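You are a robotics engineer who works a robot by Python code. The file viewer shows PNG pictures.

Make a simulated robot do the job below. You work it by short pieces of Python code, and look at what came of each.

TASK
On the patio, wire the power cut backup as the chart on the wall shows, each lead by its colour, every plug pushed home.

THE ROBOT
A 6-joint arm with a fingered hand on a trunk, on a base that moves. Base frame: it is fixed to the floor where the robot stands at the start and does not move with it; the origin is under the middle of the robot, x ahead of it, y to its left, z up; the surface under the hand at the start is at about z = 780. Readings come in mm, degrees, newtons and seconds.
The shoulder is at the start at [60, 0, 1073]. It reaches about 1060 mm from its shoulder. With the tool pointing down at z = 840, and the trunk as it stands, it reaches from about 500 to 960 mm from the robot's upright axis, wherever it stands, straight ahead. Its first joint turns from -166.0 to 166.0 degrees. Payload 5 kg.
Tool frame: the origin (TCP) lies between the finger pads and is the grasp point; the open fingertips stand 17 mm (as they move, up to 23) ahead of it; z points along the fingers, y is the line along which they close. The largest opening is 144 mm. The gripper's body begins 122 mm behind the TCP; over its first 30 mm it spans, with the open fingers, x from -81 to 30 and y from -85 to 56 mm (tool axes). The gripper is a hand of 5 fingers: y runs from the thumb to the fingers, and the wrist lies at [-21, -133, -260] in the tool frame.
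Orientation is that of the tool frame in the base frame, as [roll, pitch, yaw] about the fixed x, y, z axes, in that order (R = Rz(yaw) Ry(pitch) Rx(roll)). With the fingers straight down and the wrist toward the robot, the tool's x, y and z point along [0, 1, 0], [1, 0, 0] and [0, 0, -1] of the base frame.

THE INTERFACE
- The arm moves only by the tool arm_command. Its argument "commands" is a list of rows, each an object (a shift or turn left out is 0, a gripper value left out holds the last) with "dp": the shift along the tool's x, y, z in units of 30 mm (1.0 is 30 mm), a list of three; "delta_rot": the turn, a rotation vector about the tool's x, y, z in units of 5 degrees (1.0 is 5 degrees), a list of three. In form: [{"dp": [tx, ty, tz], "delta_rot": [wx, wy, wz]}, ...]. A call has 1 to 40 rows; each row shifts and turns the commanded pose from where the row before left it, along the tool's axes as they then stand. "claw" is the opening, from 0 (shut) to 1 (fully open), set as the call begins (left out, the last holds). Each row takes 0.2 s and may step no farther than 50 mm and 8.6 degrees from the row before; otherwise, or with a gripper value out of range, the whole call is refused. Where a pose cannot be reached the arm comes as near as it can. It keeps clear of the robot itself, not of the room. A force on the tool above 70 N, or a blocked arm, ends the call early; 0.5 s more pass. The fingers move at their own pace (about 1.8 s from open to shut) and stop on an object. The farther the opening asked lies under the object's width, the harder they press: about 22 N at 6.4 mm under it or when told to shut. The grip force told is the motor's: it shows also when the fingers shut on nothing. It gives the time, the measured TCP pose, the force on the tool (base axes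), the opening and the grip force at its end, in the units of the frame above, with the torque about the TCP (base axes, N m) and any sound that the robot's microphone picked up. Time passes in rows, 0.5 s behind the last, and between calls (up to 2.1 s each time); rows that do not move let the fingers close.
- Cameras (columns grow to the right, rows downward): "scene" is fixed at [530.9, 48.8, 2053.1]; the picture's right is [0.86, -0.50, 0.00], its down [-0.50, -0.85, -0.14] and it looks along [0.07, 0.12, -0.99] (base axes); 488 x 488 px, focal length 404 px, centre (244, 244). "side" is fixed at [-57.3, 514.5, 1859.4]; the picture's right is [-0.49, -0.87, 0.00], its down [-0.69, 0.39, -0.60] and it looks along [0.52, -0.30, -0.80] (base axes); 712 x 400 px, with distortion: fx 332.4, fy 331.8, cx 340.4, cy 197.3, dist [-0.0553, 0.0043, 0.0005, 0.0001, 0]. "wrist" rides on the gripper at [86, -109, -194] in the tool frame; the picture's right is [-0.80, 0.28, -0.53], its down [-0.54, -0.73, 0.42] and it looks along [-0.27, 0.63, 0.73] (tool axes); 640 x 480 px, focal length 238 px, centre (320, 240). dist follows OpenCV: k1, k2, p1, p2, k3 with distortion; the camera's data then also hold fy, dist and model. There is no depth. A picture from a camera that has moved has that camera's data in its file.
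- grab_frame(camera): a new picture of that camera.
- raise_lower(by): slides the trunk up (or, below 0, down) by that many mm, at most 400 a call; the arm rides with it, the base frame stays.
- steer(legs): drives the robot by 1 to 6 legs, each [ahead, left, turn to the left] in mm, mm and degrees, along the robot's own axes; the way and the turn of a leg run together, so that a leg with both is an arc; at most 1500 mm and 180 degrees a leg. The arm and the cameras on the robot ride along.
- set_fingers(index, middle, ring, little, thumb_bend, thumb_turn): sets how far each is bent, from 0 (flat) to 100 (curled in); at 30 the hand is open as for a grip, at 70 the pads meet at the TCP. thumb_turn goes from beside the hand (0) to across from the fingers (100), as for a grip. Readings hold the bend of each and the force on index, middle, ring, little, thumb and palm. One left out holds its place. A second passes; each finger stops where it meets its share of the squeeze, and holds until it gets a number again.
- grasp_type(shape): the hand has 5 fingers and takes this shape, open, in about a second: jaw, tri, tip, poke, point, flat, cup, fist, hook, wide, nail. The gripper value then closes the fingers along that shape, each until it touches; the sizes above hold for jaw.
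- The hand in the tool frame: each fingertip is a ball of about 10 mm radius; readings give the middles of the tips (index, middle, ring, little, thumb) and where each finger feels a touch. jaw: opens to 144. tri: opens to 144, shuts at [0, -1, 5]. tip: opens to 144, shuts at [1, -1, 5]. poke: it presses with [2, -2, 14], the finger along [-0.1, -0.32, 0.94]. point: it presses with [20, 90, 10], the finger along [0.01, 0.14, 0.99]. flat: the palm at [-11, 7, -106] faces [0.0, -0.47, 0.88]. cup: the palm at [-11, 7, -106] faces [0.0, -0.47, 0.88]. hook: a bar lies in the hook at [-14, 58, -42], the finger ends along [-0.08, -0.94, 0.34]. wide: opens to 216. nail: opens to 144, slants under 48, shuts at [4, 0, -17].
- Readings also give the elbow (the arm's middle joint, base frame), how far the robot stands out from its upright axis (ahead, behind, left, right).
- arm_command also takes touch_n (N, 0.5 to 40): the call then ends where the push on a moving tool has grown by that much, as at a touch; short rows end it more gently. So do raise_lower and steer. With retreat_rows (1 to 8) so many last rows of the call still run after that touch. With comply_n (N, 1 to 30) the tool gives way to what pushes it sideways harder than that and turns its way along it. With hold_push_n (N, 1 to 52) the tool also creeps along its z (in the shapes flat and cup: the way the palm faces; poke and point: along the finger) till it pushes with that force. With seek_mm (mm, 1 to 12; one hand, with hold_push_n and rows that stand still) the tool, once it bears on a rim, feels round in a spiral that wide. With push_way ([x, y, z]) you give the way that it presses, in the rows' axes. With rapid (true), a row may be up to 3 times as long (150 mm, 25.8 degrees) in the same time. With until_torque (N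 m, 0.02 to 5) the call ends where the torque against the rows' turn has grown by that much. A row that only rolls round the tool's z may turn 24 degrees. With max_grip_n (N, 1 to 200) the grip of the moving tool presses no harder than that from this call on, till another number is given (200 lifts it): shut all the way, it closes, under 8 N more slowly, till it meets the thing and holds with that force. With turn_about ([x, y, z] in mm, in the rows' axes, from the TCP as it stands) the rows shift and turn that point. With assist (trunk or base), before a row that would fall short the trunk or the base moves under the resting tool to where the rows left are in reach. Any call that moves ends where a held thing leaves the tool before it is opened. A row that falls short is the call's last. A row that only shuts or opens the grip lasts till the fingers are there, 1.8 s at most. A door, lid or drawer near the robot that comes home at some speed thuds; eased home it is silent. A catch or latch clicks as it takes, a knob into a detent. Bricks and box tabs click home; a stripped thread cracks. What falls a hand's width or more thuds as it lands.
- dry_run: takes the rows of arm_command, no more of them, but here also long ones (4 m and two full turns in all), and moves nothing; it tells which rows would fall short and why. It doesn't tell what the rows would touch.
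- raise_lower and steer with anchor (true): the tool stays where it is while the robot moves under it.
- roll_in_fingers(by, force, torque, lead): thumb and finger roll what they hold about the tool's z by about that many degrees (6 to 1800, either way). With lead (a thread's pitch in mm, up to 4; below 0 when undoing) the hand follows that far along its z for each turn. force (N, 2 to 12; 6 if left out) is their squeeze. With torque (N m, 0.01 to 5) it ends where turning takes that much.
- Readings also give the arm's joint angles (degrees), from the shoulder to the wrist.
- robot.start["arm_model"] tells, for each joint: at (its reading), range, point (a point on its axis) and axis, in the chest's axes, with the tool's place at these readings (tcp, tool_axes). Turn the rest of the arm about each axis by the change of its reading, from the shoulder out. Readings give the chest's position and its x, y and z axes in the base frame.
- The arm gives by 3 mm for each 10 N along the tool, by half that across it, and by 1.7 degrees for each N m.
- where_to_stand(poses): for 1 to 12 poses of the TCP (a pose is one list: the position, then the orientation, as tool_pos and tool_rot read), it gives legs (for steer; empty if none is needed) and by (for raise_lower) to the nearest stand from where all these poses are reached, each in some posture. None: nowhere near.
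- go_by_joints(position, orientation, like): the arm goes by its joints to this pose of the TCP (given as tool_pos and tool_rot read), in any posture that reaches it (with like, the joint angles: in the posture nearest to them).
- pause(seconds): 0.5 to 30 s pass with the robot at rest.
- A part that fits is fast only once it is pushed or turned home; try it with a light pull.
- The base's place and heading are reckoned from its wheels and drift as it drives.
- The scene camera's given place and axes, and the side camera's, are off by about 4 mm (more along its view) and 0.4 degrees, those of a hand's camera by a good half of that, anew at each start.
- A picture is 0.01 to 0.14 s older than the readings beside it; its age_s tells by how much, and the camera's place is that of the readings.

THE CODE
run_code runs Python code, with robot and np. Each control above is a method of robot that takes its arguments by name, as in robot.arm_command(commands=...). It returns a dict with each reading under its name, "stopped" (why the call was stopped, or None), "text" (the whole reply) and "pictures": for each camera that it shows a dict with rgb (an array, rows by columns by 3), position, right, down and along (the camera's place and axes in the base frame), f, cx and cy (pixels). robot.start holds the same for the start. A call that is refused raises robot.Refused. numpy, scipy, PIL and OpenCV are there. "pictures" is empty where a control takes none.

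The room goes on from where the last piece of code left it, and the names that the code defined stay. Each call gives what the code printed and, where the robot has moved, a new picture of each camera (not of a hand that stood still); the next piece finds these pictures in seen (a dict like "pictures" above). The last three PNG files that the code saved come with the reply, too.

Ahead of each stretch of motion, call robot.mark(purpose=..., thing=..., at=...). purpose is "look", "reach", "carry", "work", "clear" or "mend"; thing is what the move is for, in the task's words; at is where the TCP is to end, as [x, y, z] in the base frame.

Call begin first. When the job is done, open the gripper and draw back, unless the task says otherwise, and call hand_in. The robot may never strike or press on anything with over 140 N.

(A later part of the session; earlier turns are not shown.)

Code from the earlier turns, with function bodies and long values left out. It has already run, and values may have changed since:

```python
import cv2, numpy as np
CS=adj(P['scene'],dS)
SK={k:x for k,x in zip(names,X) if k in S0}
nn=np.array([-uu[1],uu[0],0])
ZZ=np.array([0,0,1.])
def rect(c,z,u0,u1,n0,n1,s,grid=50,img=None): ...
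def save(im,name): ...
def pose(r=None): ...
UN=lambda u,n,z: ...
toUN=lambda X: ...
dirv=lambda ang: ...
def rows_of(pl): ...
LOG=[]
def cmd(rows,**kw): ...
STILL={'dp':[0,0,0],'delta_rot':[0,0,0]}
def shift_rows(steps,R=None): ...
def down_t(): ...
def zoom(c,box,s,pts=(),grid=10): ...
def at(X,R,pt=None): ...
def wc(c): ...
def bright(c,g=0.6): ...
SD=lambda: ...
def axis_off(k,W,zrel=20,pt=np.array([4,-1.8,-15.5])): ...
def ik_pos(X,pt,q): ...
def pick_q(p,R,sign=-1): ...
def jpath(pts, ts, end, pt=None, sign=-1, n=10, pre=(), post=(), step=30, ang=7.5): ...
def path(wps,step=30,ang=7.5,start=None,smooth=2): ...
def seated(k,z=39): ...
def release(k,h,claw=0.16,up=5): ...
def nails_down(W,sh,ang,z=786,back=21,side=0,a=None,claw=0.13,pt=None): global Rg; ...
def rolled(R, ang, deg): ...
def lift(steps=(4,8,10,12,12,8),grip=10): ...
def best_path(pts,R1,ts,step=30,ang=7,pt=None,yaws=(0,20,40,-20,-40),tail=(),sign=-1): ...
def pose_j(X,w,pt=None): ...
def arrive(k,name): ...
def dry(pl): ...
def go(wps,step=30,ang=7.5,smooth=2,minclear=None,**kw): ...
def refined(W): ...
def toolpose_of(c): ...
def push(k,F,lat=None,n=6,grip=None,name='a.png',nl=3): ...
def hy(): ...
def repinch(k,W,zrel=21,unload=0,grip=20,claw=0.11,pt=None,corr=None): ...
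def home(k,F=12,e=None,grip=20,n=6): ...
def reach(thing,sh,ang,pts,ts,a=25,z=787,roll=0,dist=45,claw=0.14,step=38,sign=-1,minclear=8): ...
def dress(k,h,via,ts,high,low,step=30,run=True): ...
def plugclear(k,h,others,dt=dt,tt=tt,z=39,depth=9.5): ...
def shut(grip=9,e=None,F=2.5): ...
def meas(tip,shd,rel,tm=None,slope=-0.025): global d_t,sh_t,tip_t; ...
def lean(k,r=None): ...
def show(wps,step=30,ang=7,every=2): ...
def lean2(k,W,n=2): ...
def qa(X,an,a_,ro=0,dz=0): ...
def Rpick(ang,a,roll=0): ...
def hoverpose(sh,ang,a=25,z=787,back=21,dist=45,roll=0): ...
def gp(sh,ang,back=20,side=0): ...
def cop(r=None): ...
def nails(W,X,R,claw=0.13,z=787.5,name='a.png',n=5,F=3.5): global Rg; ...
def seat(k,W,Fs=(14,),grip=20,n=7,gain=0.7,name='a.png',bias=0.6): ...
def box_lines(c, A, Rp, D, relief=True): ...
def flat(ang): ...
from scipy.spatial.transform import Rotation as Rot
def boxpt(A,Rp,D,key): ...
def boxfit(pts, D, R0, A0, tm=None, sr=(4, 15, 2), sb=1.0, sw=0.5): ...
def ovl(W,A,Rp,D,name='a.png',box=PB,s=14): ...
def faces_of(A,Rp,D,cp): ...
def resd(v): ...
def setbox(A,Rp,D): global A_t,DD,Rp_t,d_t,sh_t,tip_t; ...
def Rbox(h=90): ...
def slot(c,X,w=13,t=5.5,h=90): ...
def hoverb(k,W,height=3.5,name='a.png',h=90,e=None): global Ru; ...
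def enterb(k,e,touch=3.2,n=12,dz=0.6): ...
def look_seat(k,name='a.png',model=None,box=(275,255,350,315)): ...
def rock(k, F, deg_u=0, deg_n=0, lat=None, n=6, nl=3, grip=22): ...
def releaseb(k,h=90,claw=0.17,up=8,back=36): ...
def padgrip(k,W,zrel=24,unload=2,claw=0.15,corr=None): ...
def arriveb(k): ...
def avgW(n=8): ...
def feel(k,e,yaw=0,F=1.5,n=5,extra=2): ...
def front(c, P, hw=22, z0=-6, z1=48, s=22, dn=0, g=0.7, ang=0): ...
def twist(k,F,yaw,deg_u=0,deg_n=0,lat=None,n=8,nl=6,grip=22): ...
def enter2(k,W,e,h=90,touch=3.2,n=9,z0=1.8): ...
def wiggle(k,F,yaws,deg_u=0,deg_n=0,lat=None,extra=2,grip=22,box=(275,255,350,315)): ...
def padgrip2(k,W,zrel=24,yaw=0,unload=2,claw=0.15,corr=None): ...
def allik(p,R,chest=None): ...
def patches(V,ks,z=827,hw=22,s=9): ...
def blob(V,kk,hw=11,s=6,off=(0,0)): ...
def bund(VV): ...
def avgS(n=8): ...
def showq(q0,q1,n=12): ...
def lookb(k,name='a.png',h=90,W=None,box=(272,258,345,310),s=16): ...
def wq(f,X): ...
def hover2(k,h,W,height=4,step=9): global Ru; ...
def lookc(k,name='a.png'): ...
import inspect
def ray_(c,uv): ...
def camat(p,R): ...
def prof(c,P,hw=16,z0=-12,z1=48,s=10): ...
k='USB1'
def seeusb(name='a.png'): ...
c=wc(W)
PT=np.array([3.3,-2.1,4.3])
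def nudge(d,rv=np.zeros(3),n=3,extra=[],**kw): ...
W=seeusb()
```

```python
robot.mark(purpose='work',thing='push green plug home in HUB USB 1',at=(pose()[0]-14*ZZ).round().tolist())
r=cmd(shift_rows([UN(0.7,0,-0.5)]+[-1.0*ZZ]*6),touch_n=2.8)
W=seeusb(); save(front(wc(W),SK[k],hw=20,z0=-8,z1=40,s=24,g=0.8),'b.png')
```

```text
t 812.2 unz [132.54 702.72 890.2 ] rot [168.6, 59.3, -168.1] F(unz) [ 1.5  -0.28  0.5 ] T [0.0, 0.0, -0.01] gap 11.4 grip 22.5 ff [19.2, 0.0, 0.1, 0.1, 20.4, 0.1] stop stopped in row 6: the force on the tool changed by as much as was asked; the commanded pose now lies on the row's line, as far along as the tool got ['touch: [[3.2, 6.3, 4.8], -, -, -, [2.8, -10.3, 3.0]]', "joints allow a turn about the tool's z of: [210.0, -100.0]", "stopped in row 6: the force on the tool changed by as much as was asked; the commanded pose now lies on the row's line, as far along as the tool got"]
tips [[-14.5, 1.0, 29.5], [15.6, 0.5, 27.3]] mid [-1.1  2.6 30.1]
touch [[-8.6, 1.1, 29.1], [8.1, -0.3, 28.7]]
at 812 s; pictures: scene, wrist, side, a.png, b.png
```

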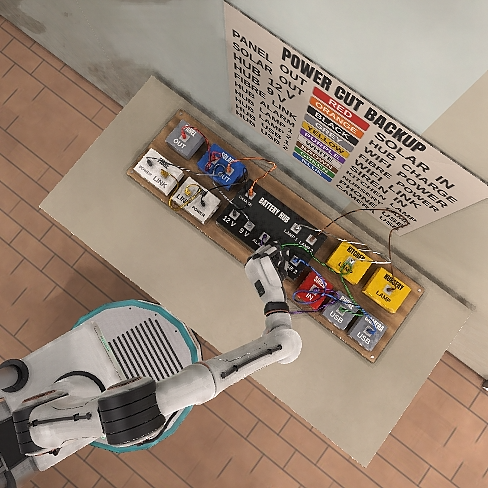

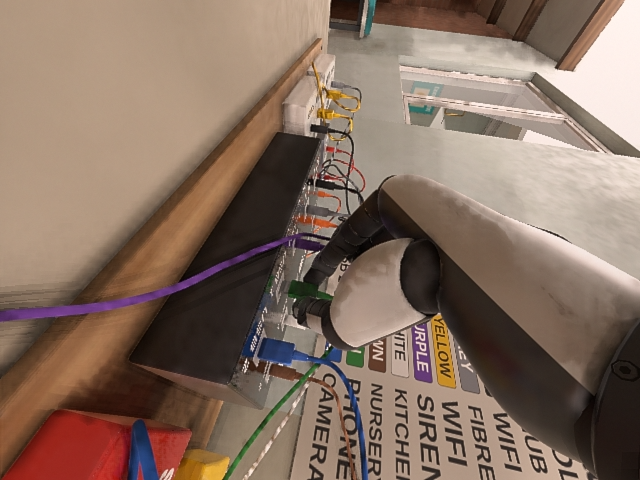

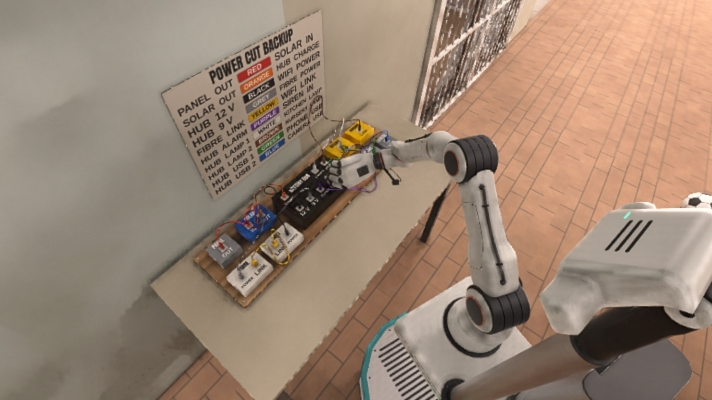

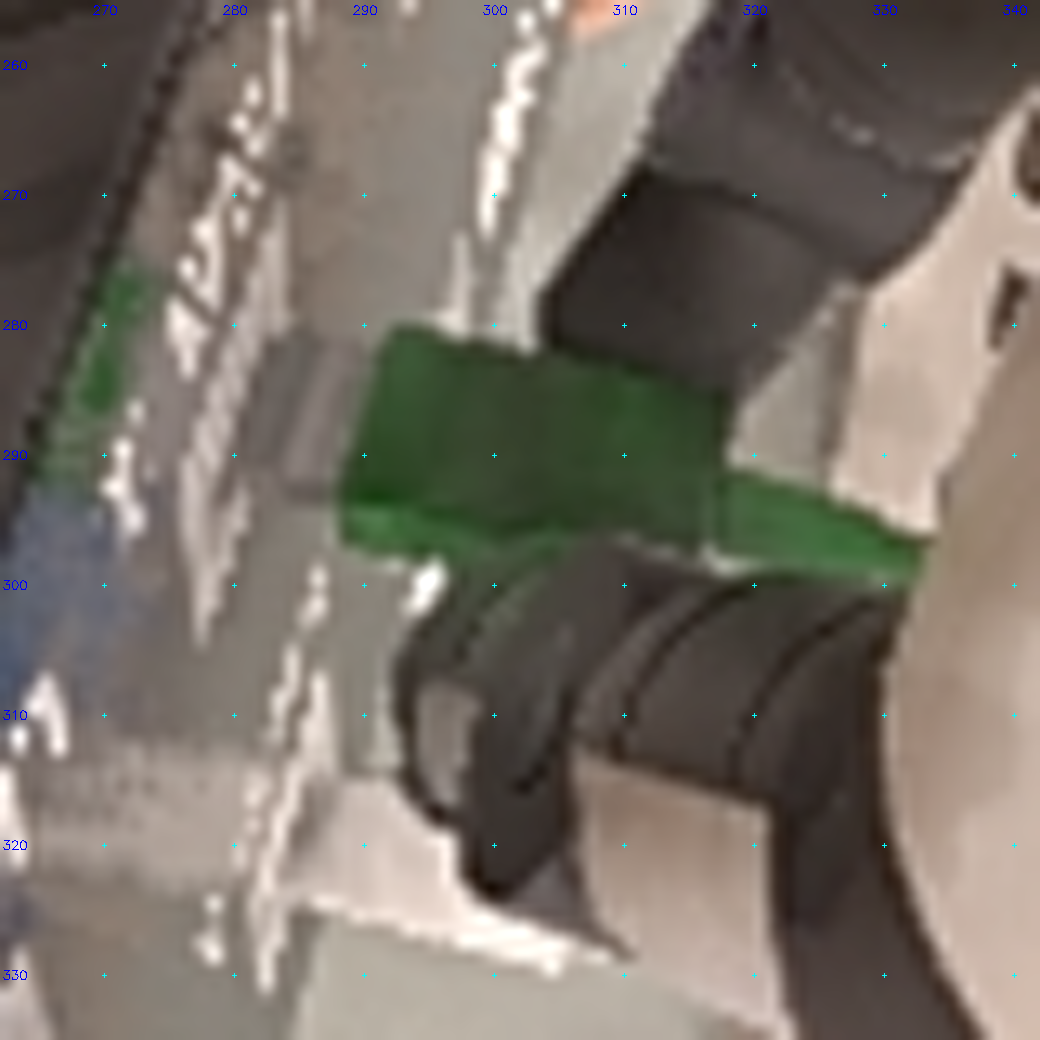

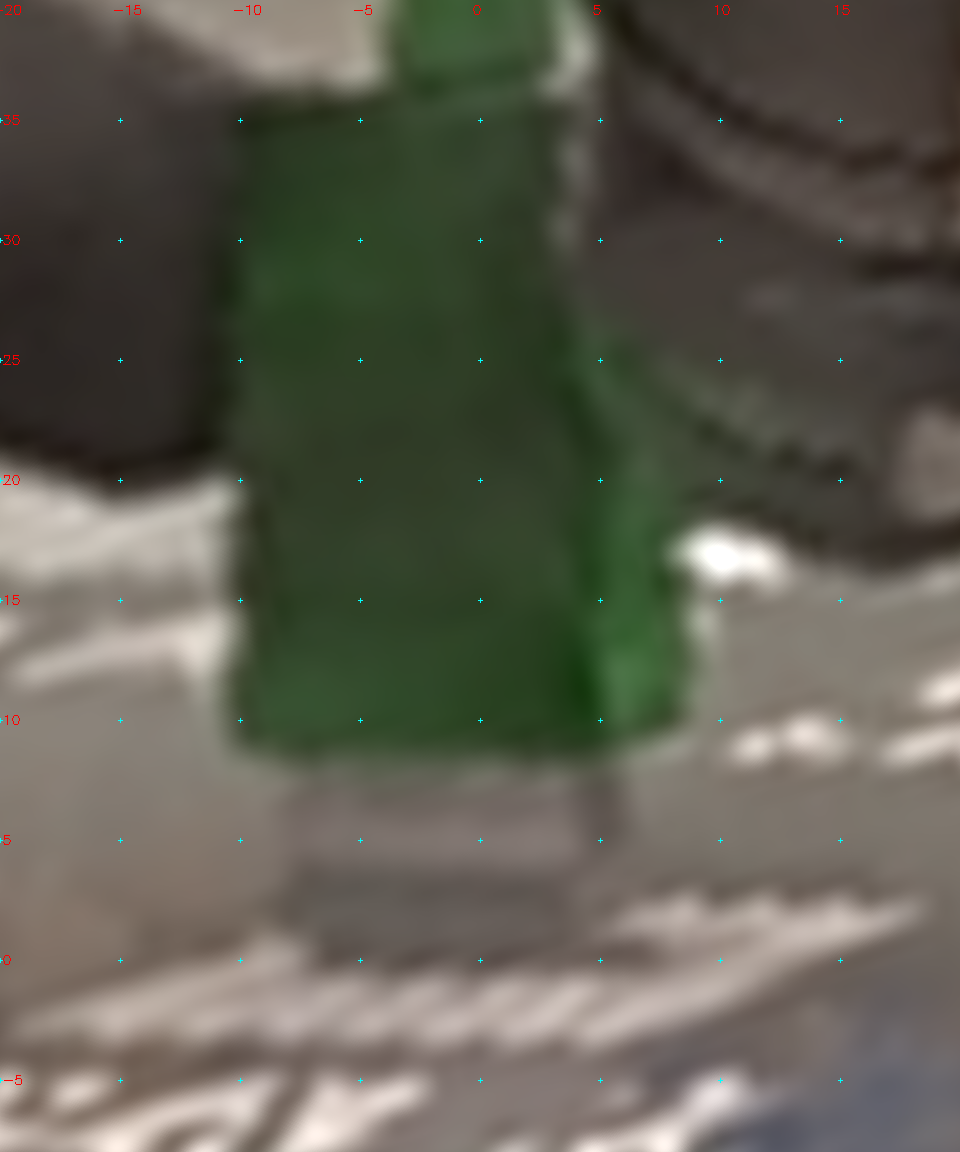

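```python
r=cmd(shift_rows([UN(0.2,-0.55,0)]*3)+[STILL]*2,hold_push_n=3.5,push_way=down_t())
print(toUN(np.array(r['mean force'])))
W=seeusb(); save(front(wc(W),SK[k],hw=20,z0=-8,z1=40,s=24,g=0.8),'b.png')
```

```text
t 813.5 unz [133.21 702.24 890.  ] rot [168.4, 59.5, -168.4] F(unz) [0.2  0.24 3.1 ] T [0.0, -0.04, -0.03] gap 11.4 grip 21.4 ff [19.2, 0.0, 0.0, 0.0, 20.1, 0.0] stop None ['mean force: [0.63, -0.18, 3.13]', 'touch: [[2.6, 6.1, 4.8], -, -, -, [3.8, -10.1, 3.1]]', "joints allow a turn about the tool's z of: [210.0, -100.0]"]
[0.4  0.52 3.13]
tips [[-14.3, -0.9, 27.3], [16.3, 0.3, 27.0]] mid [-0.3  1.4 28.9]
touch [[-7.5, 0.3, 28.4], [8.6, -1.8, 26.6]]
at 813 s; pictures: scene, wrist, side, a.png, b.png
```

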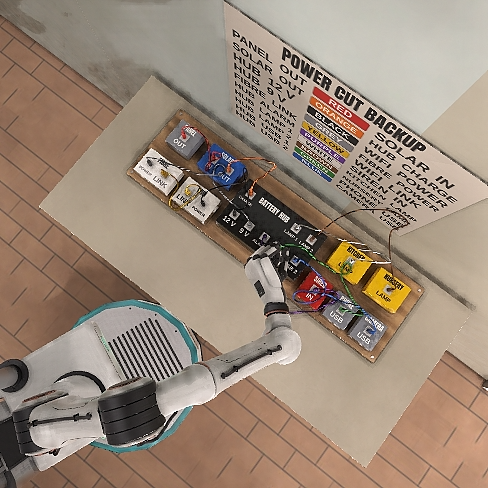

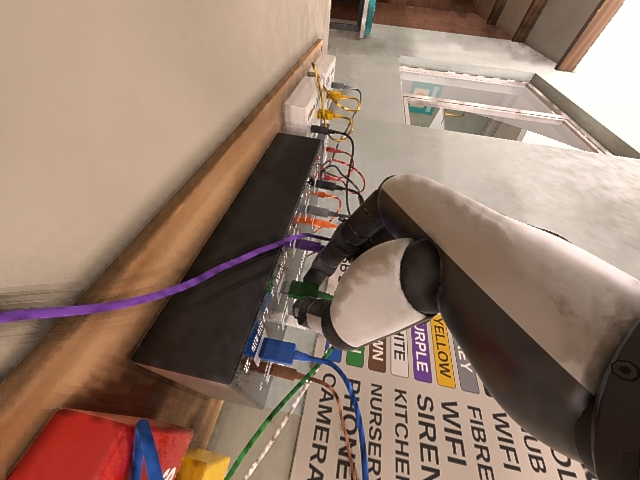

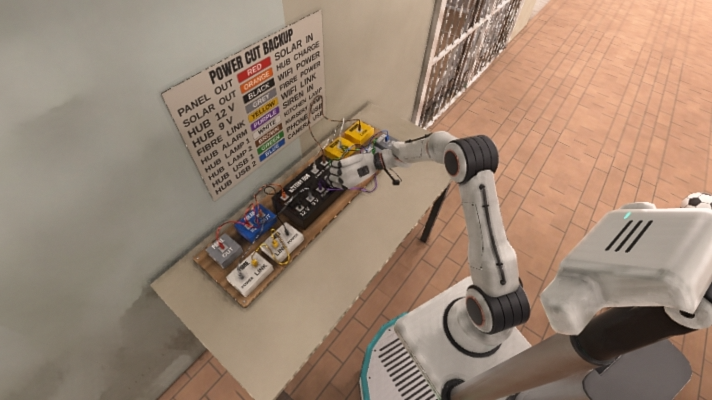

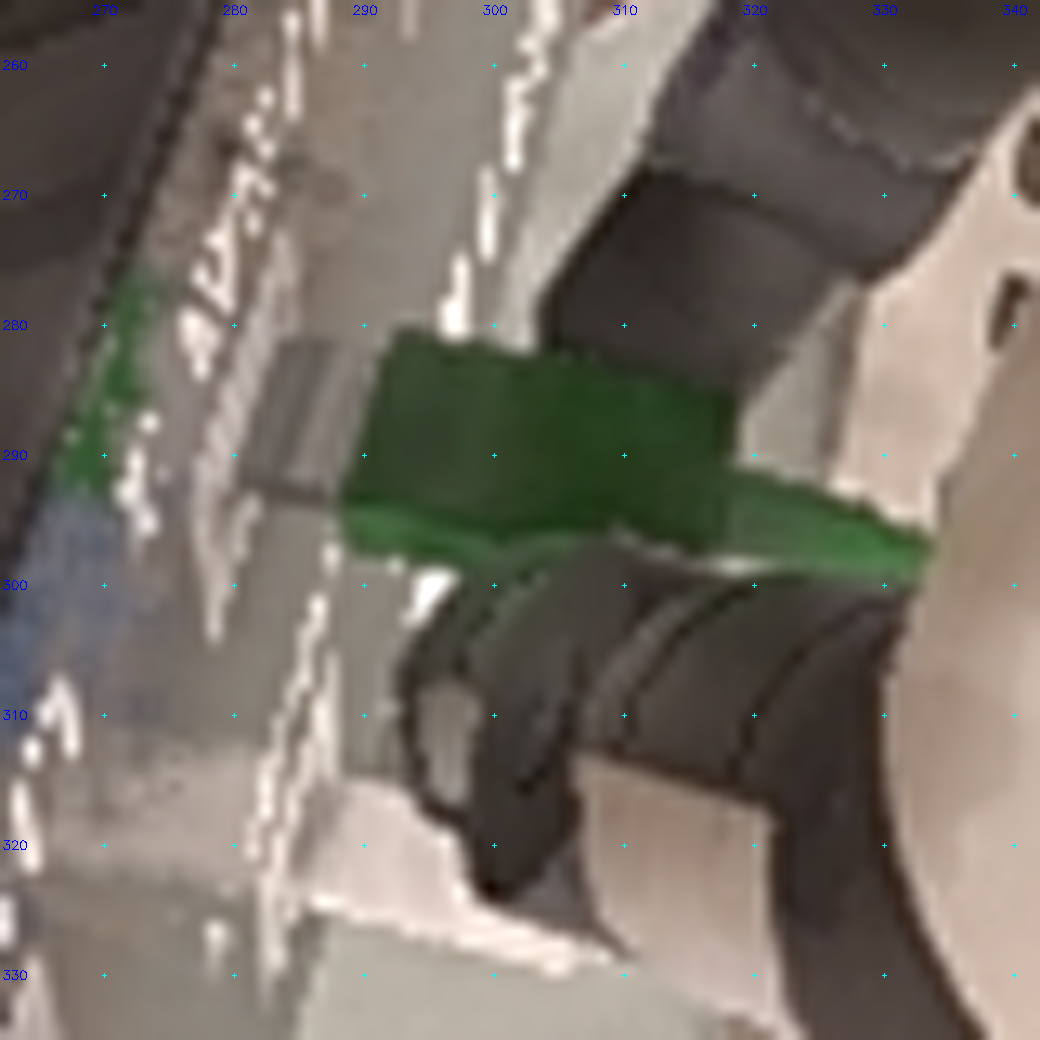

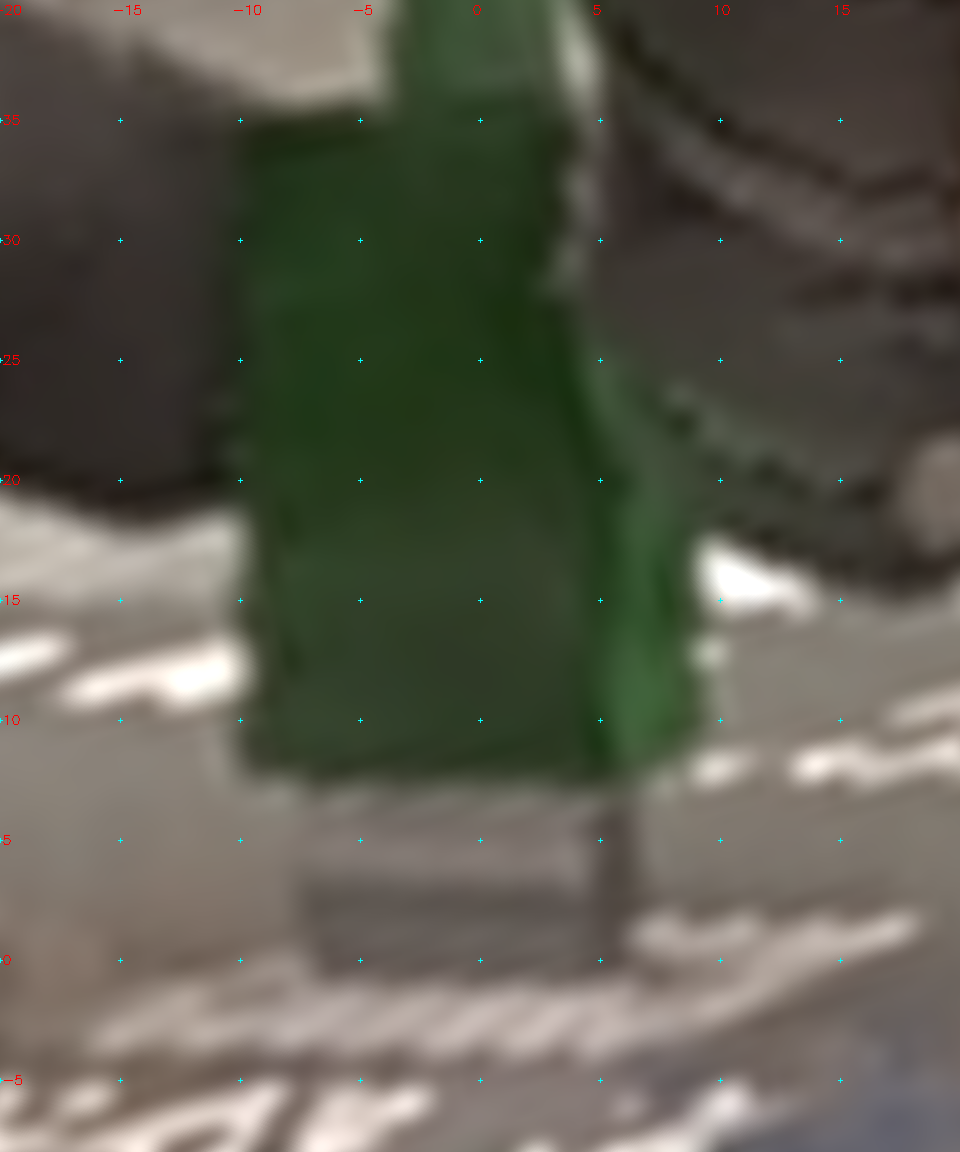

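```python
Wa=avgW(20); c=wc(Wa)
save(np.hstack([front(c,SK[x],hw=20,z0=-8,z1=22,s=20,g=0.8) for x in ('USB1','USB2')]),'a.png')
print(toUN(SK[k]-c['position']), toUN(pose()[1][:,1]), toUN(pose()[1][:,2]))
save(rect(CS,885,90,220,660,740,10,img=avgS(16),grid=10),'b.png')
for l in LOG:
    if 409<l['t']<419 or 575<l['t']<584 or 462<l['t']<468: print(round(l['t'],1),toUN(np.array(l['tool_pos'])).round(1),l['tool_rot'],toUN(np.array(l['force'])).round(1),l['stopped'])
```

```text
[-107.62  213.9   -44.21] [-0.99  0.    0.1 ] [-0.05  0.87 -0.5 ]
409.7 [130.9 710.9 925. ] [178.3, 64.3, -157.1] [ 0.6 -0.1  0.1] None
411.3 [136.  709.3 884.5] [-177.9, 66.7, -153.1] [-1.  -0.1  0.9] None
413.4 [132.2 708.3 880.6] [-177.9, 66.6, -153.1] [-0.1 -0.8  0.4] stopped in row 8: the force on the tool changed by as much as was asked; the commanded pose now lies on the row's line, as far along as the tool got
415.9 [132.2 710.4 878.1] [-177.9, 66.6, -153.1] [ 1.6  0.1 -0.1] stopped in row 10: the force on the tool changed by as much as was asked; the commanded pose now lies on the row's line, as far along as the tool got
417.2 [133.6 710.2 875.7] [-177.9, 66.7, -153.1] [-0.8 -0.3  5. ] None
418.9 [131.4 709.4 868.6] [-178.0, 66.8, -153.2] [-0.3 -2.5 11.8] None
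462.9 [390.1 679.4 857.5] [176.4, 64.9, -157.5] [-1.  -0.6  0. ] None
465.6 [388.2 679.9 851.3] [176.4, 64.9, -157.5] [ 1.1 -0.5  0.1] stopped in row 11: the force on the tool changed by as much as was asked; the commanded pose now lies on the row's line, as far along as the tool got
467.3 [389.5 677.8 842.6] [169.3, 64.6, -163.9] [-0.6 -0.4  5. ] None
575.5 [186.5 716.  919. ] [177.5, 63.8, -154.8] [-0.1  0.4 -0.3] None
576.9 [189.4 711.2 887.7] [-176.2, 66.6, -159.6] [-1.  -0.1 -0.2] None
579.6 [188.1 711.3 876.9] [-178.1, 64.2, -159.3] [ 0.6  0.3 -0.6] stopped in row 11: the force on the tool changed by as much as was asked; the commanded pose now lies on the row's line, as far along as the tool got
581.3 [189.5 712.2 871.5] [179.2, 64.2, -159.7] [-0.1 -1.6  7.1] None
583.1 [189.5 710.5 869.9] [179.3, 65.5, -162.6] [-0.2 -1.1  8.8] None
at 813 s; pictures: a.png, b.png
```

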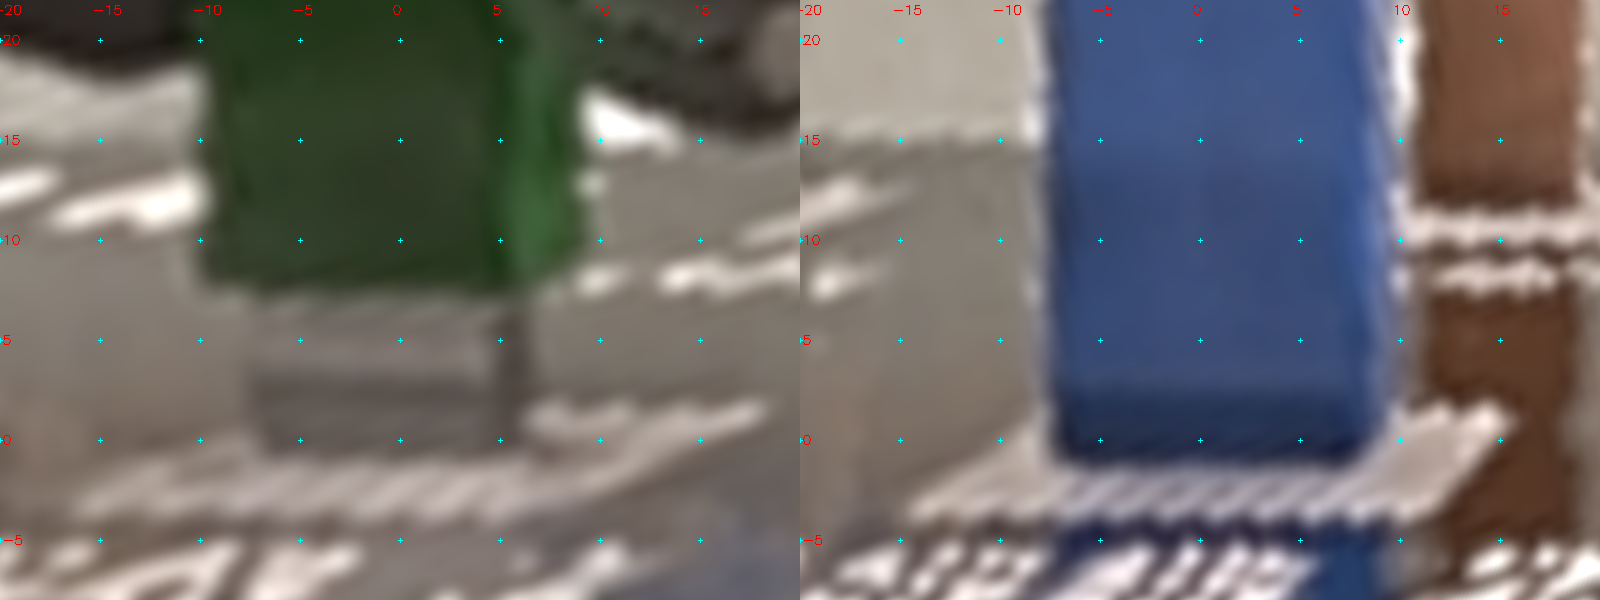

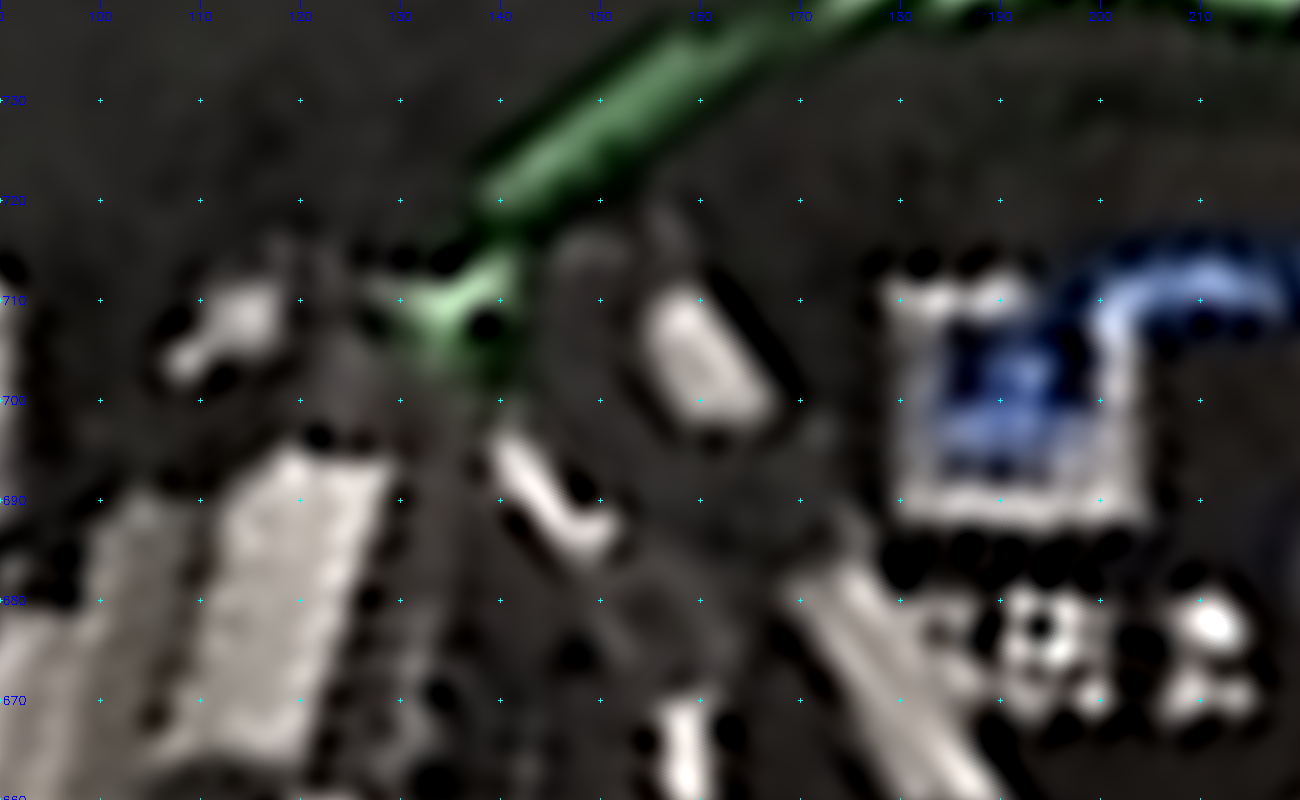

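```python
r=cmd(shift_rows([UN(0.5,0.1,1.6),UN(0.6,0.2,0.3)]+[-1.2*ZZ]*8),touch_n=4.5)
W=seeusb(); c=wc(W); save(np.hstack([front(c,SK[x],hw=20,z0=-8,z1=38,s=18,g=0.8) for x in ('USB1','USB2')]),'b.png')
```

```text
t 815.2 unz [135.38 702.56 888.8 ] rot [168.5, 59.4, -168.4] F(unz) [ 0.78  0.34 -0.7 ] T [-0.02, -0.02, 0.01] gap 11.3 grip 21.6 ff [19.2, 0.0, 0.1, 0.1, 20.0, 0.0] stop stopped in row 6: the force on the tool changed by as much as was asked; the commanded pose now lies on the row's line, as far along as the tool got ['touch: [[3.8, 5.8, 5.4], -, -, -, [2.9, -10.5, 3.4]]', "joints allow a turn about the tool's z of: [210.0, -100.0]", "stopped in row 6: the force on the tool changed by as much as was asked; the commanded pose now lies on the row's line, as far along as the tool got"]
tips [[-13.1, -1.0, 26.5], [17.5, -0.3, 25.0]] mid [ 0.9  1.2 28. ]
touch [[-6.1, 0.0, 26.2], [10.3, -1.3, 26.3]]
at 815 s; pictures: scene, wrist, side, a.png, b.png
```

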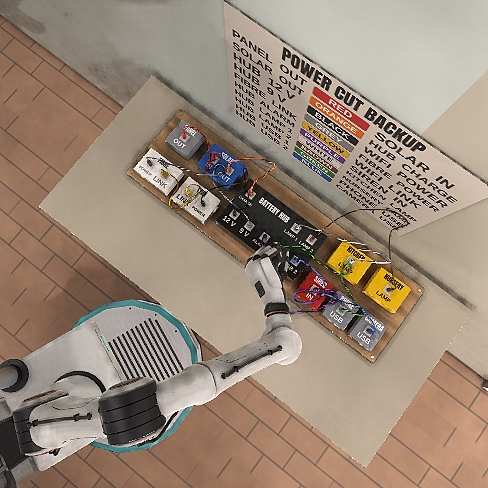

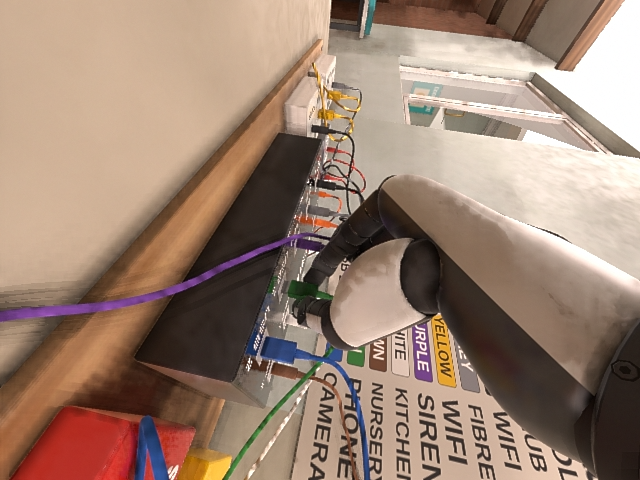

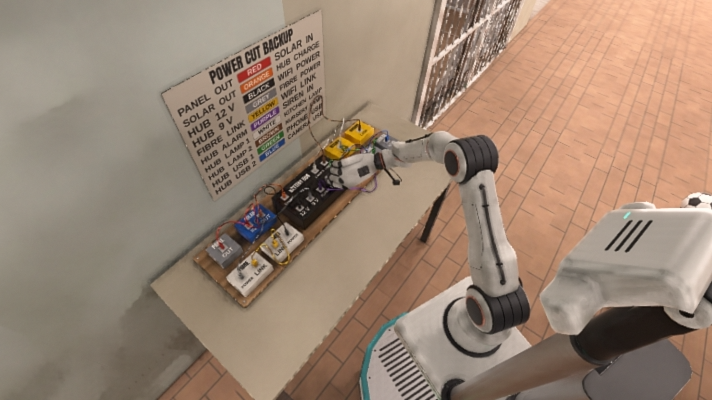

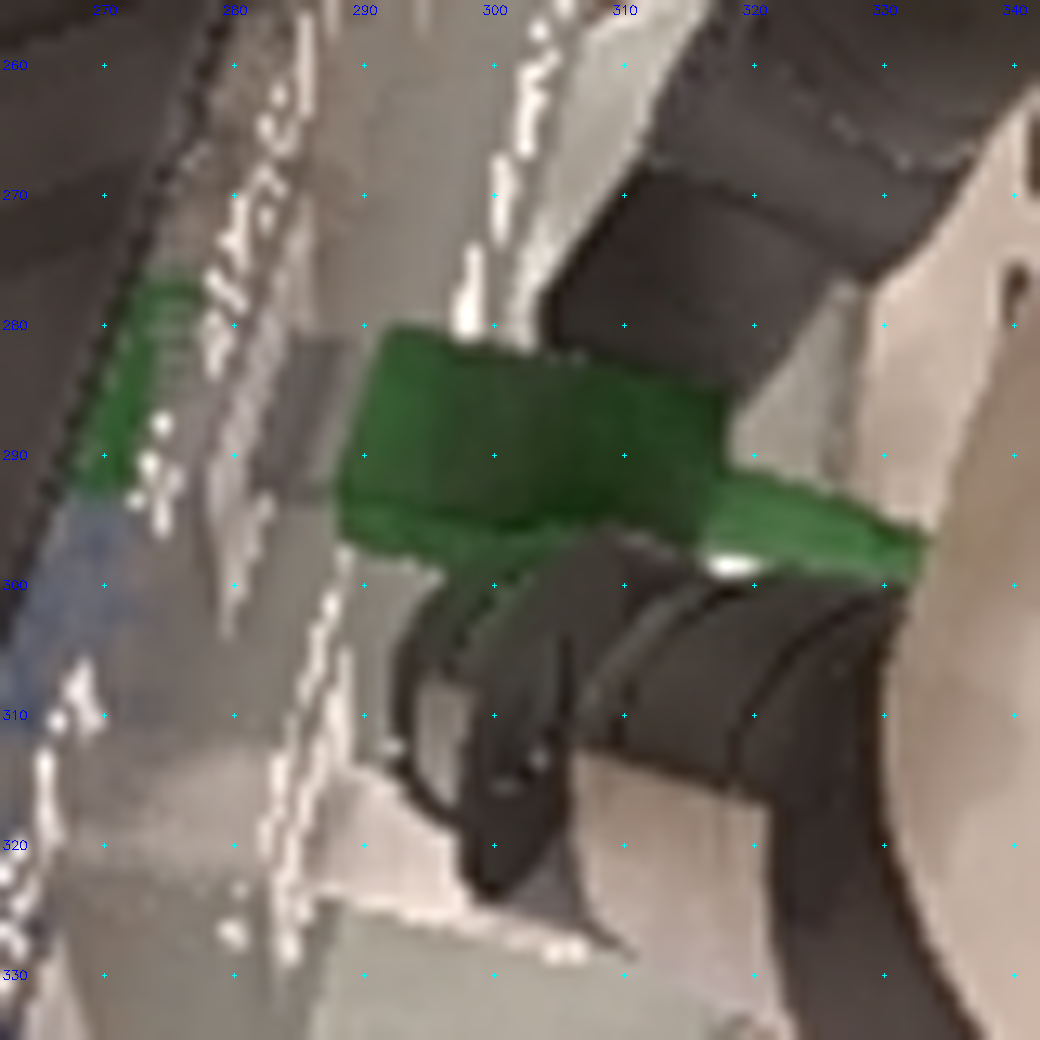

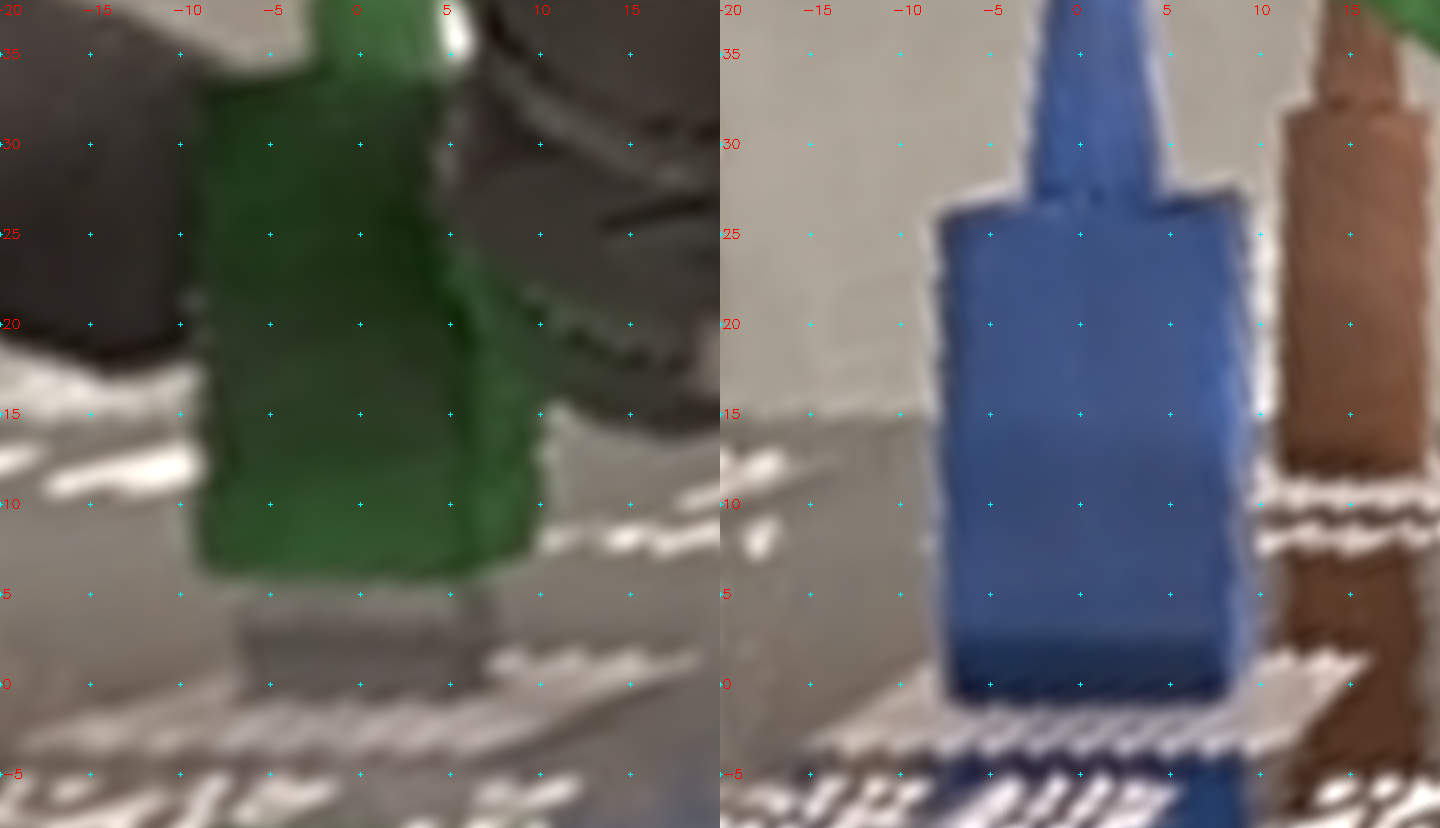

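```python
r=cmd([STILL]*9,hold_push_n=14,push_way=down_t())
print(toUN(np.array(r['mean force'])))
W=seeusb(); c=wc(W); save(np.hstack([front(c,SK[x],hw=20,z0=-8,z1=38,s=18,g=0.8) for x in ('USB1','USB2')]),'b.png')
```

```text
t 817.2 unz [134.68 702.95 877.9 ] rot [168.7, 59.9, -168.1] F(unz) [-0.41 -0.48 10.4 ] T [0.0, -0.04, 0.04] gap 11.5 grip 22.3 ff [21.8, 0.1, 0.1, 0.0, 21.4, 0.0] stop None ['mean force: [0.21, 0.18, 8.08]', 'touch: [[0.4, 7.5, 5.2], -, -, -, [1.0, -9.2, 4.0]]', "joints allow a turn about the tool's z of: [220.0, -100.0]", 'heard: snap']
[-0.09  0.26  8.08]
tips [[-12.7, 2.2, 18.0], [17.0, 0.9, 18.1]] mid [ 1.1  2.3 17.3]
touch [[-7.3, 2.6, 18.6], [9.3, 1.2, 17.1]]
at 817 s; pictures: scene, wrist, side, a.png, b.png
```

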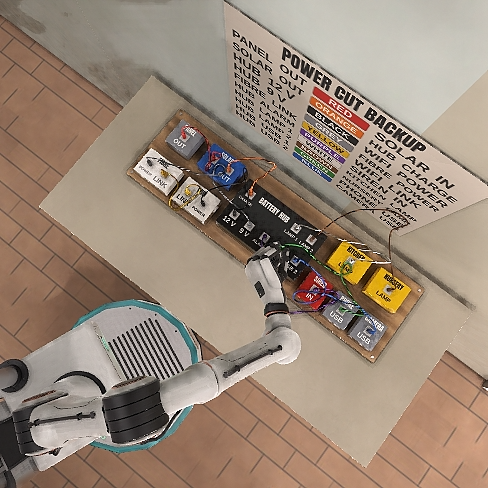

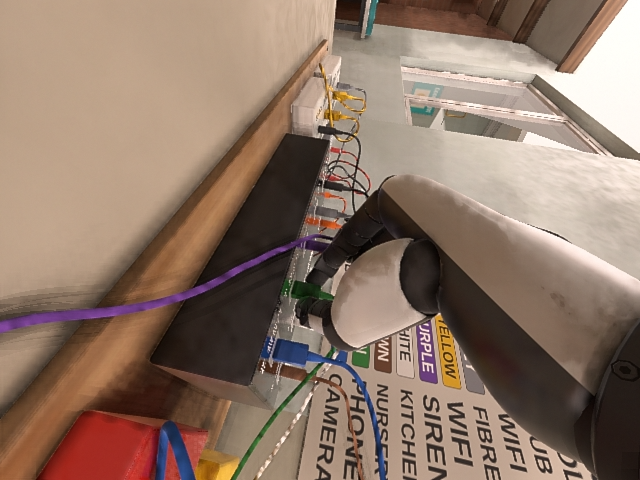

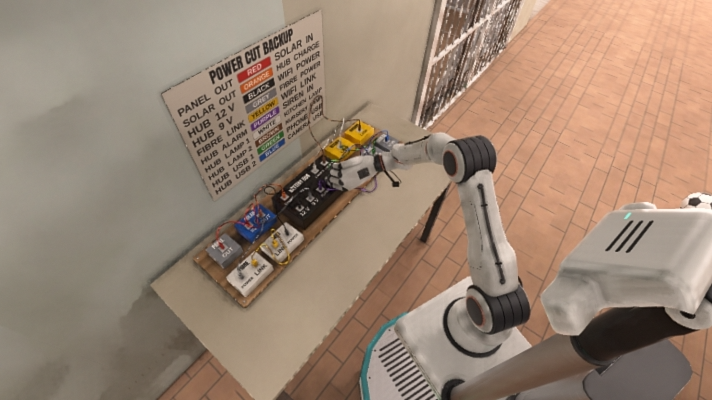

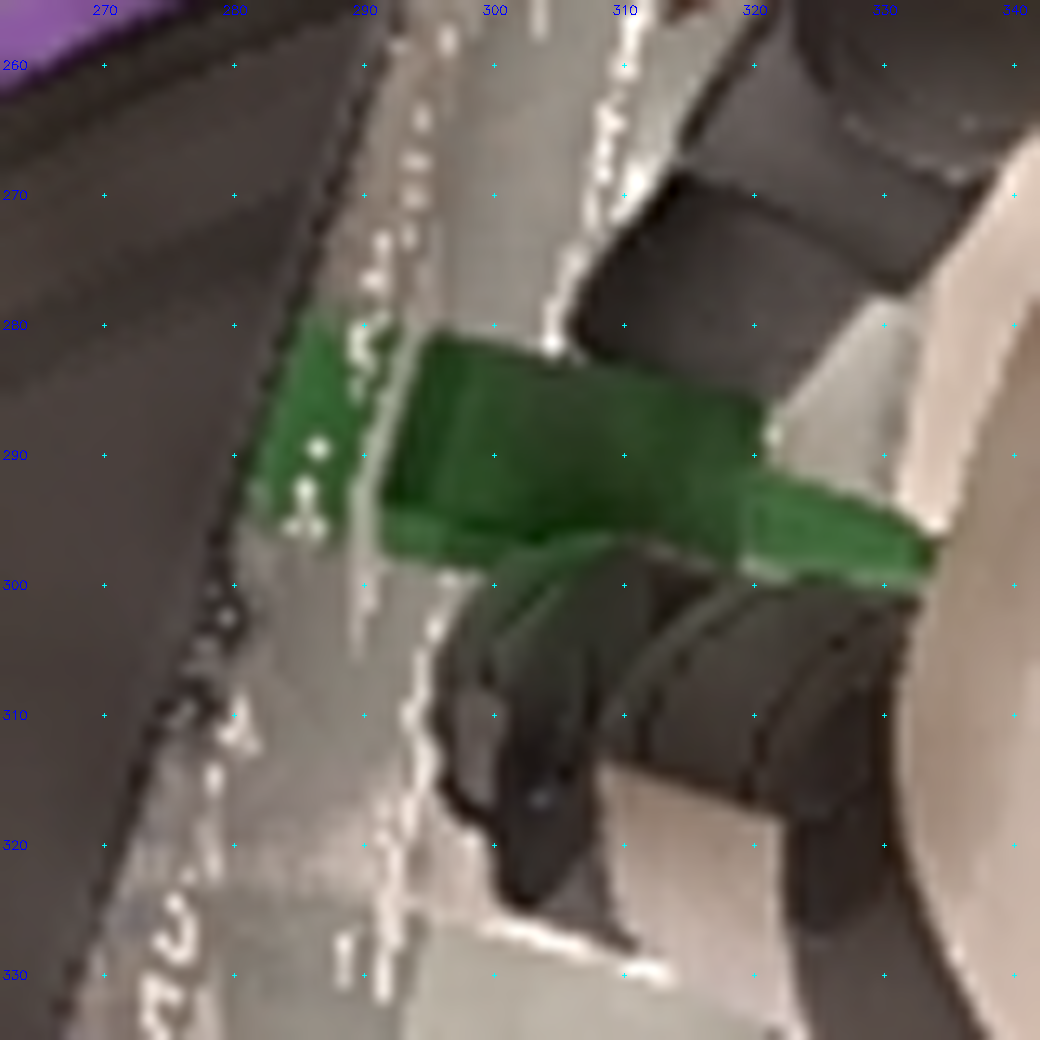

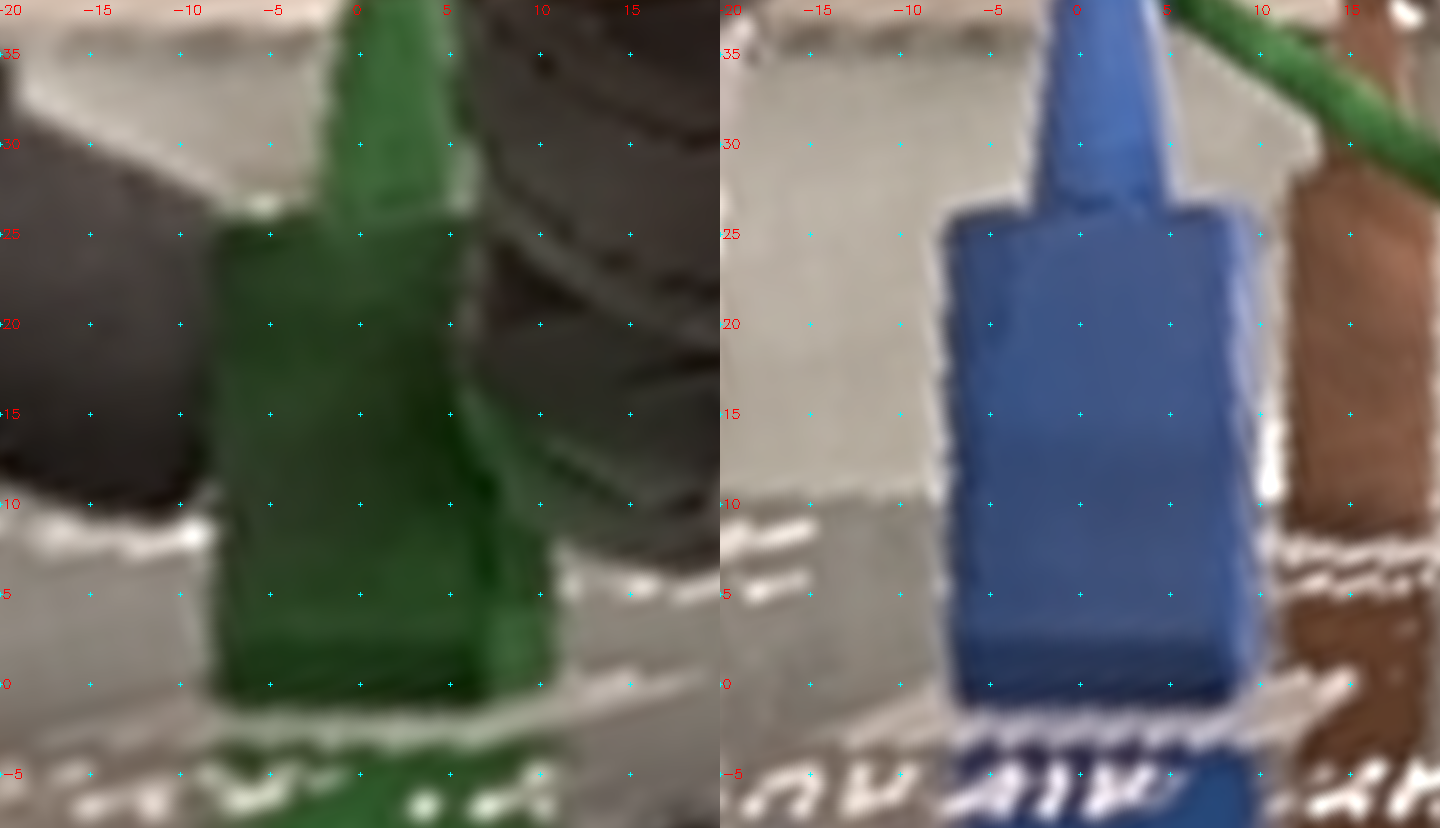

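```python
hd=dirv(90)
robot.mark(purpose='clear',thing='green plug in HUB USB 1',at=(pose()[0]-160*hd+75*ZZ).round().tolist())
r=cmd(shift_rows([2.5*ZZ,3*ZZ-1*hd,3*ZZ-5*hd,-11*hd+5*ZZ,-16*hd+10*ZZ,-20*hd+14*ZZ,-22*hd+14*ZZ]),claw=0.17)
W=seeusb(); c=wc(W); save(np.hstack([front(c,SK[x],hw=20,z0=-10,z1=38,s=12,g=0.8) for x in ('ALARM','USB1','USB2')]),'b.png')
```

```text
t 819.2 unz [134.24 627.37 927.1 ] rot [168.5, 59.3, -168.3] F(unz) [-0.89 -0.08 -0.3 ] T [0.0, 0.01, -0.01] gap 24.2 grip 0.1 ff [0.0, 0.0, 0.0, 0.0, 0.0, 0.0] stop None ["joints allow a turn about the tool's z of: [210.0, -100.0]"]
tips [[-22.2, -73.6, 67.4], [23.3, -74.4, 64.6]] mid [  0.9 -73.8  65.5]
at 819 s; pictures: scene, wrist, side, a.png, b.png
```

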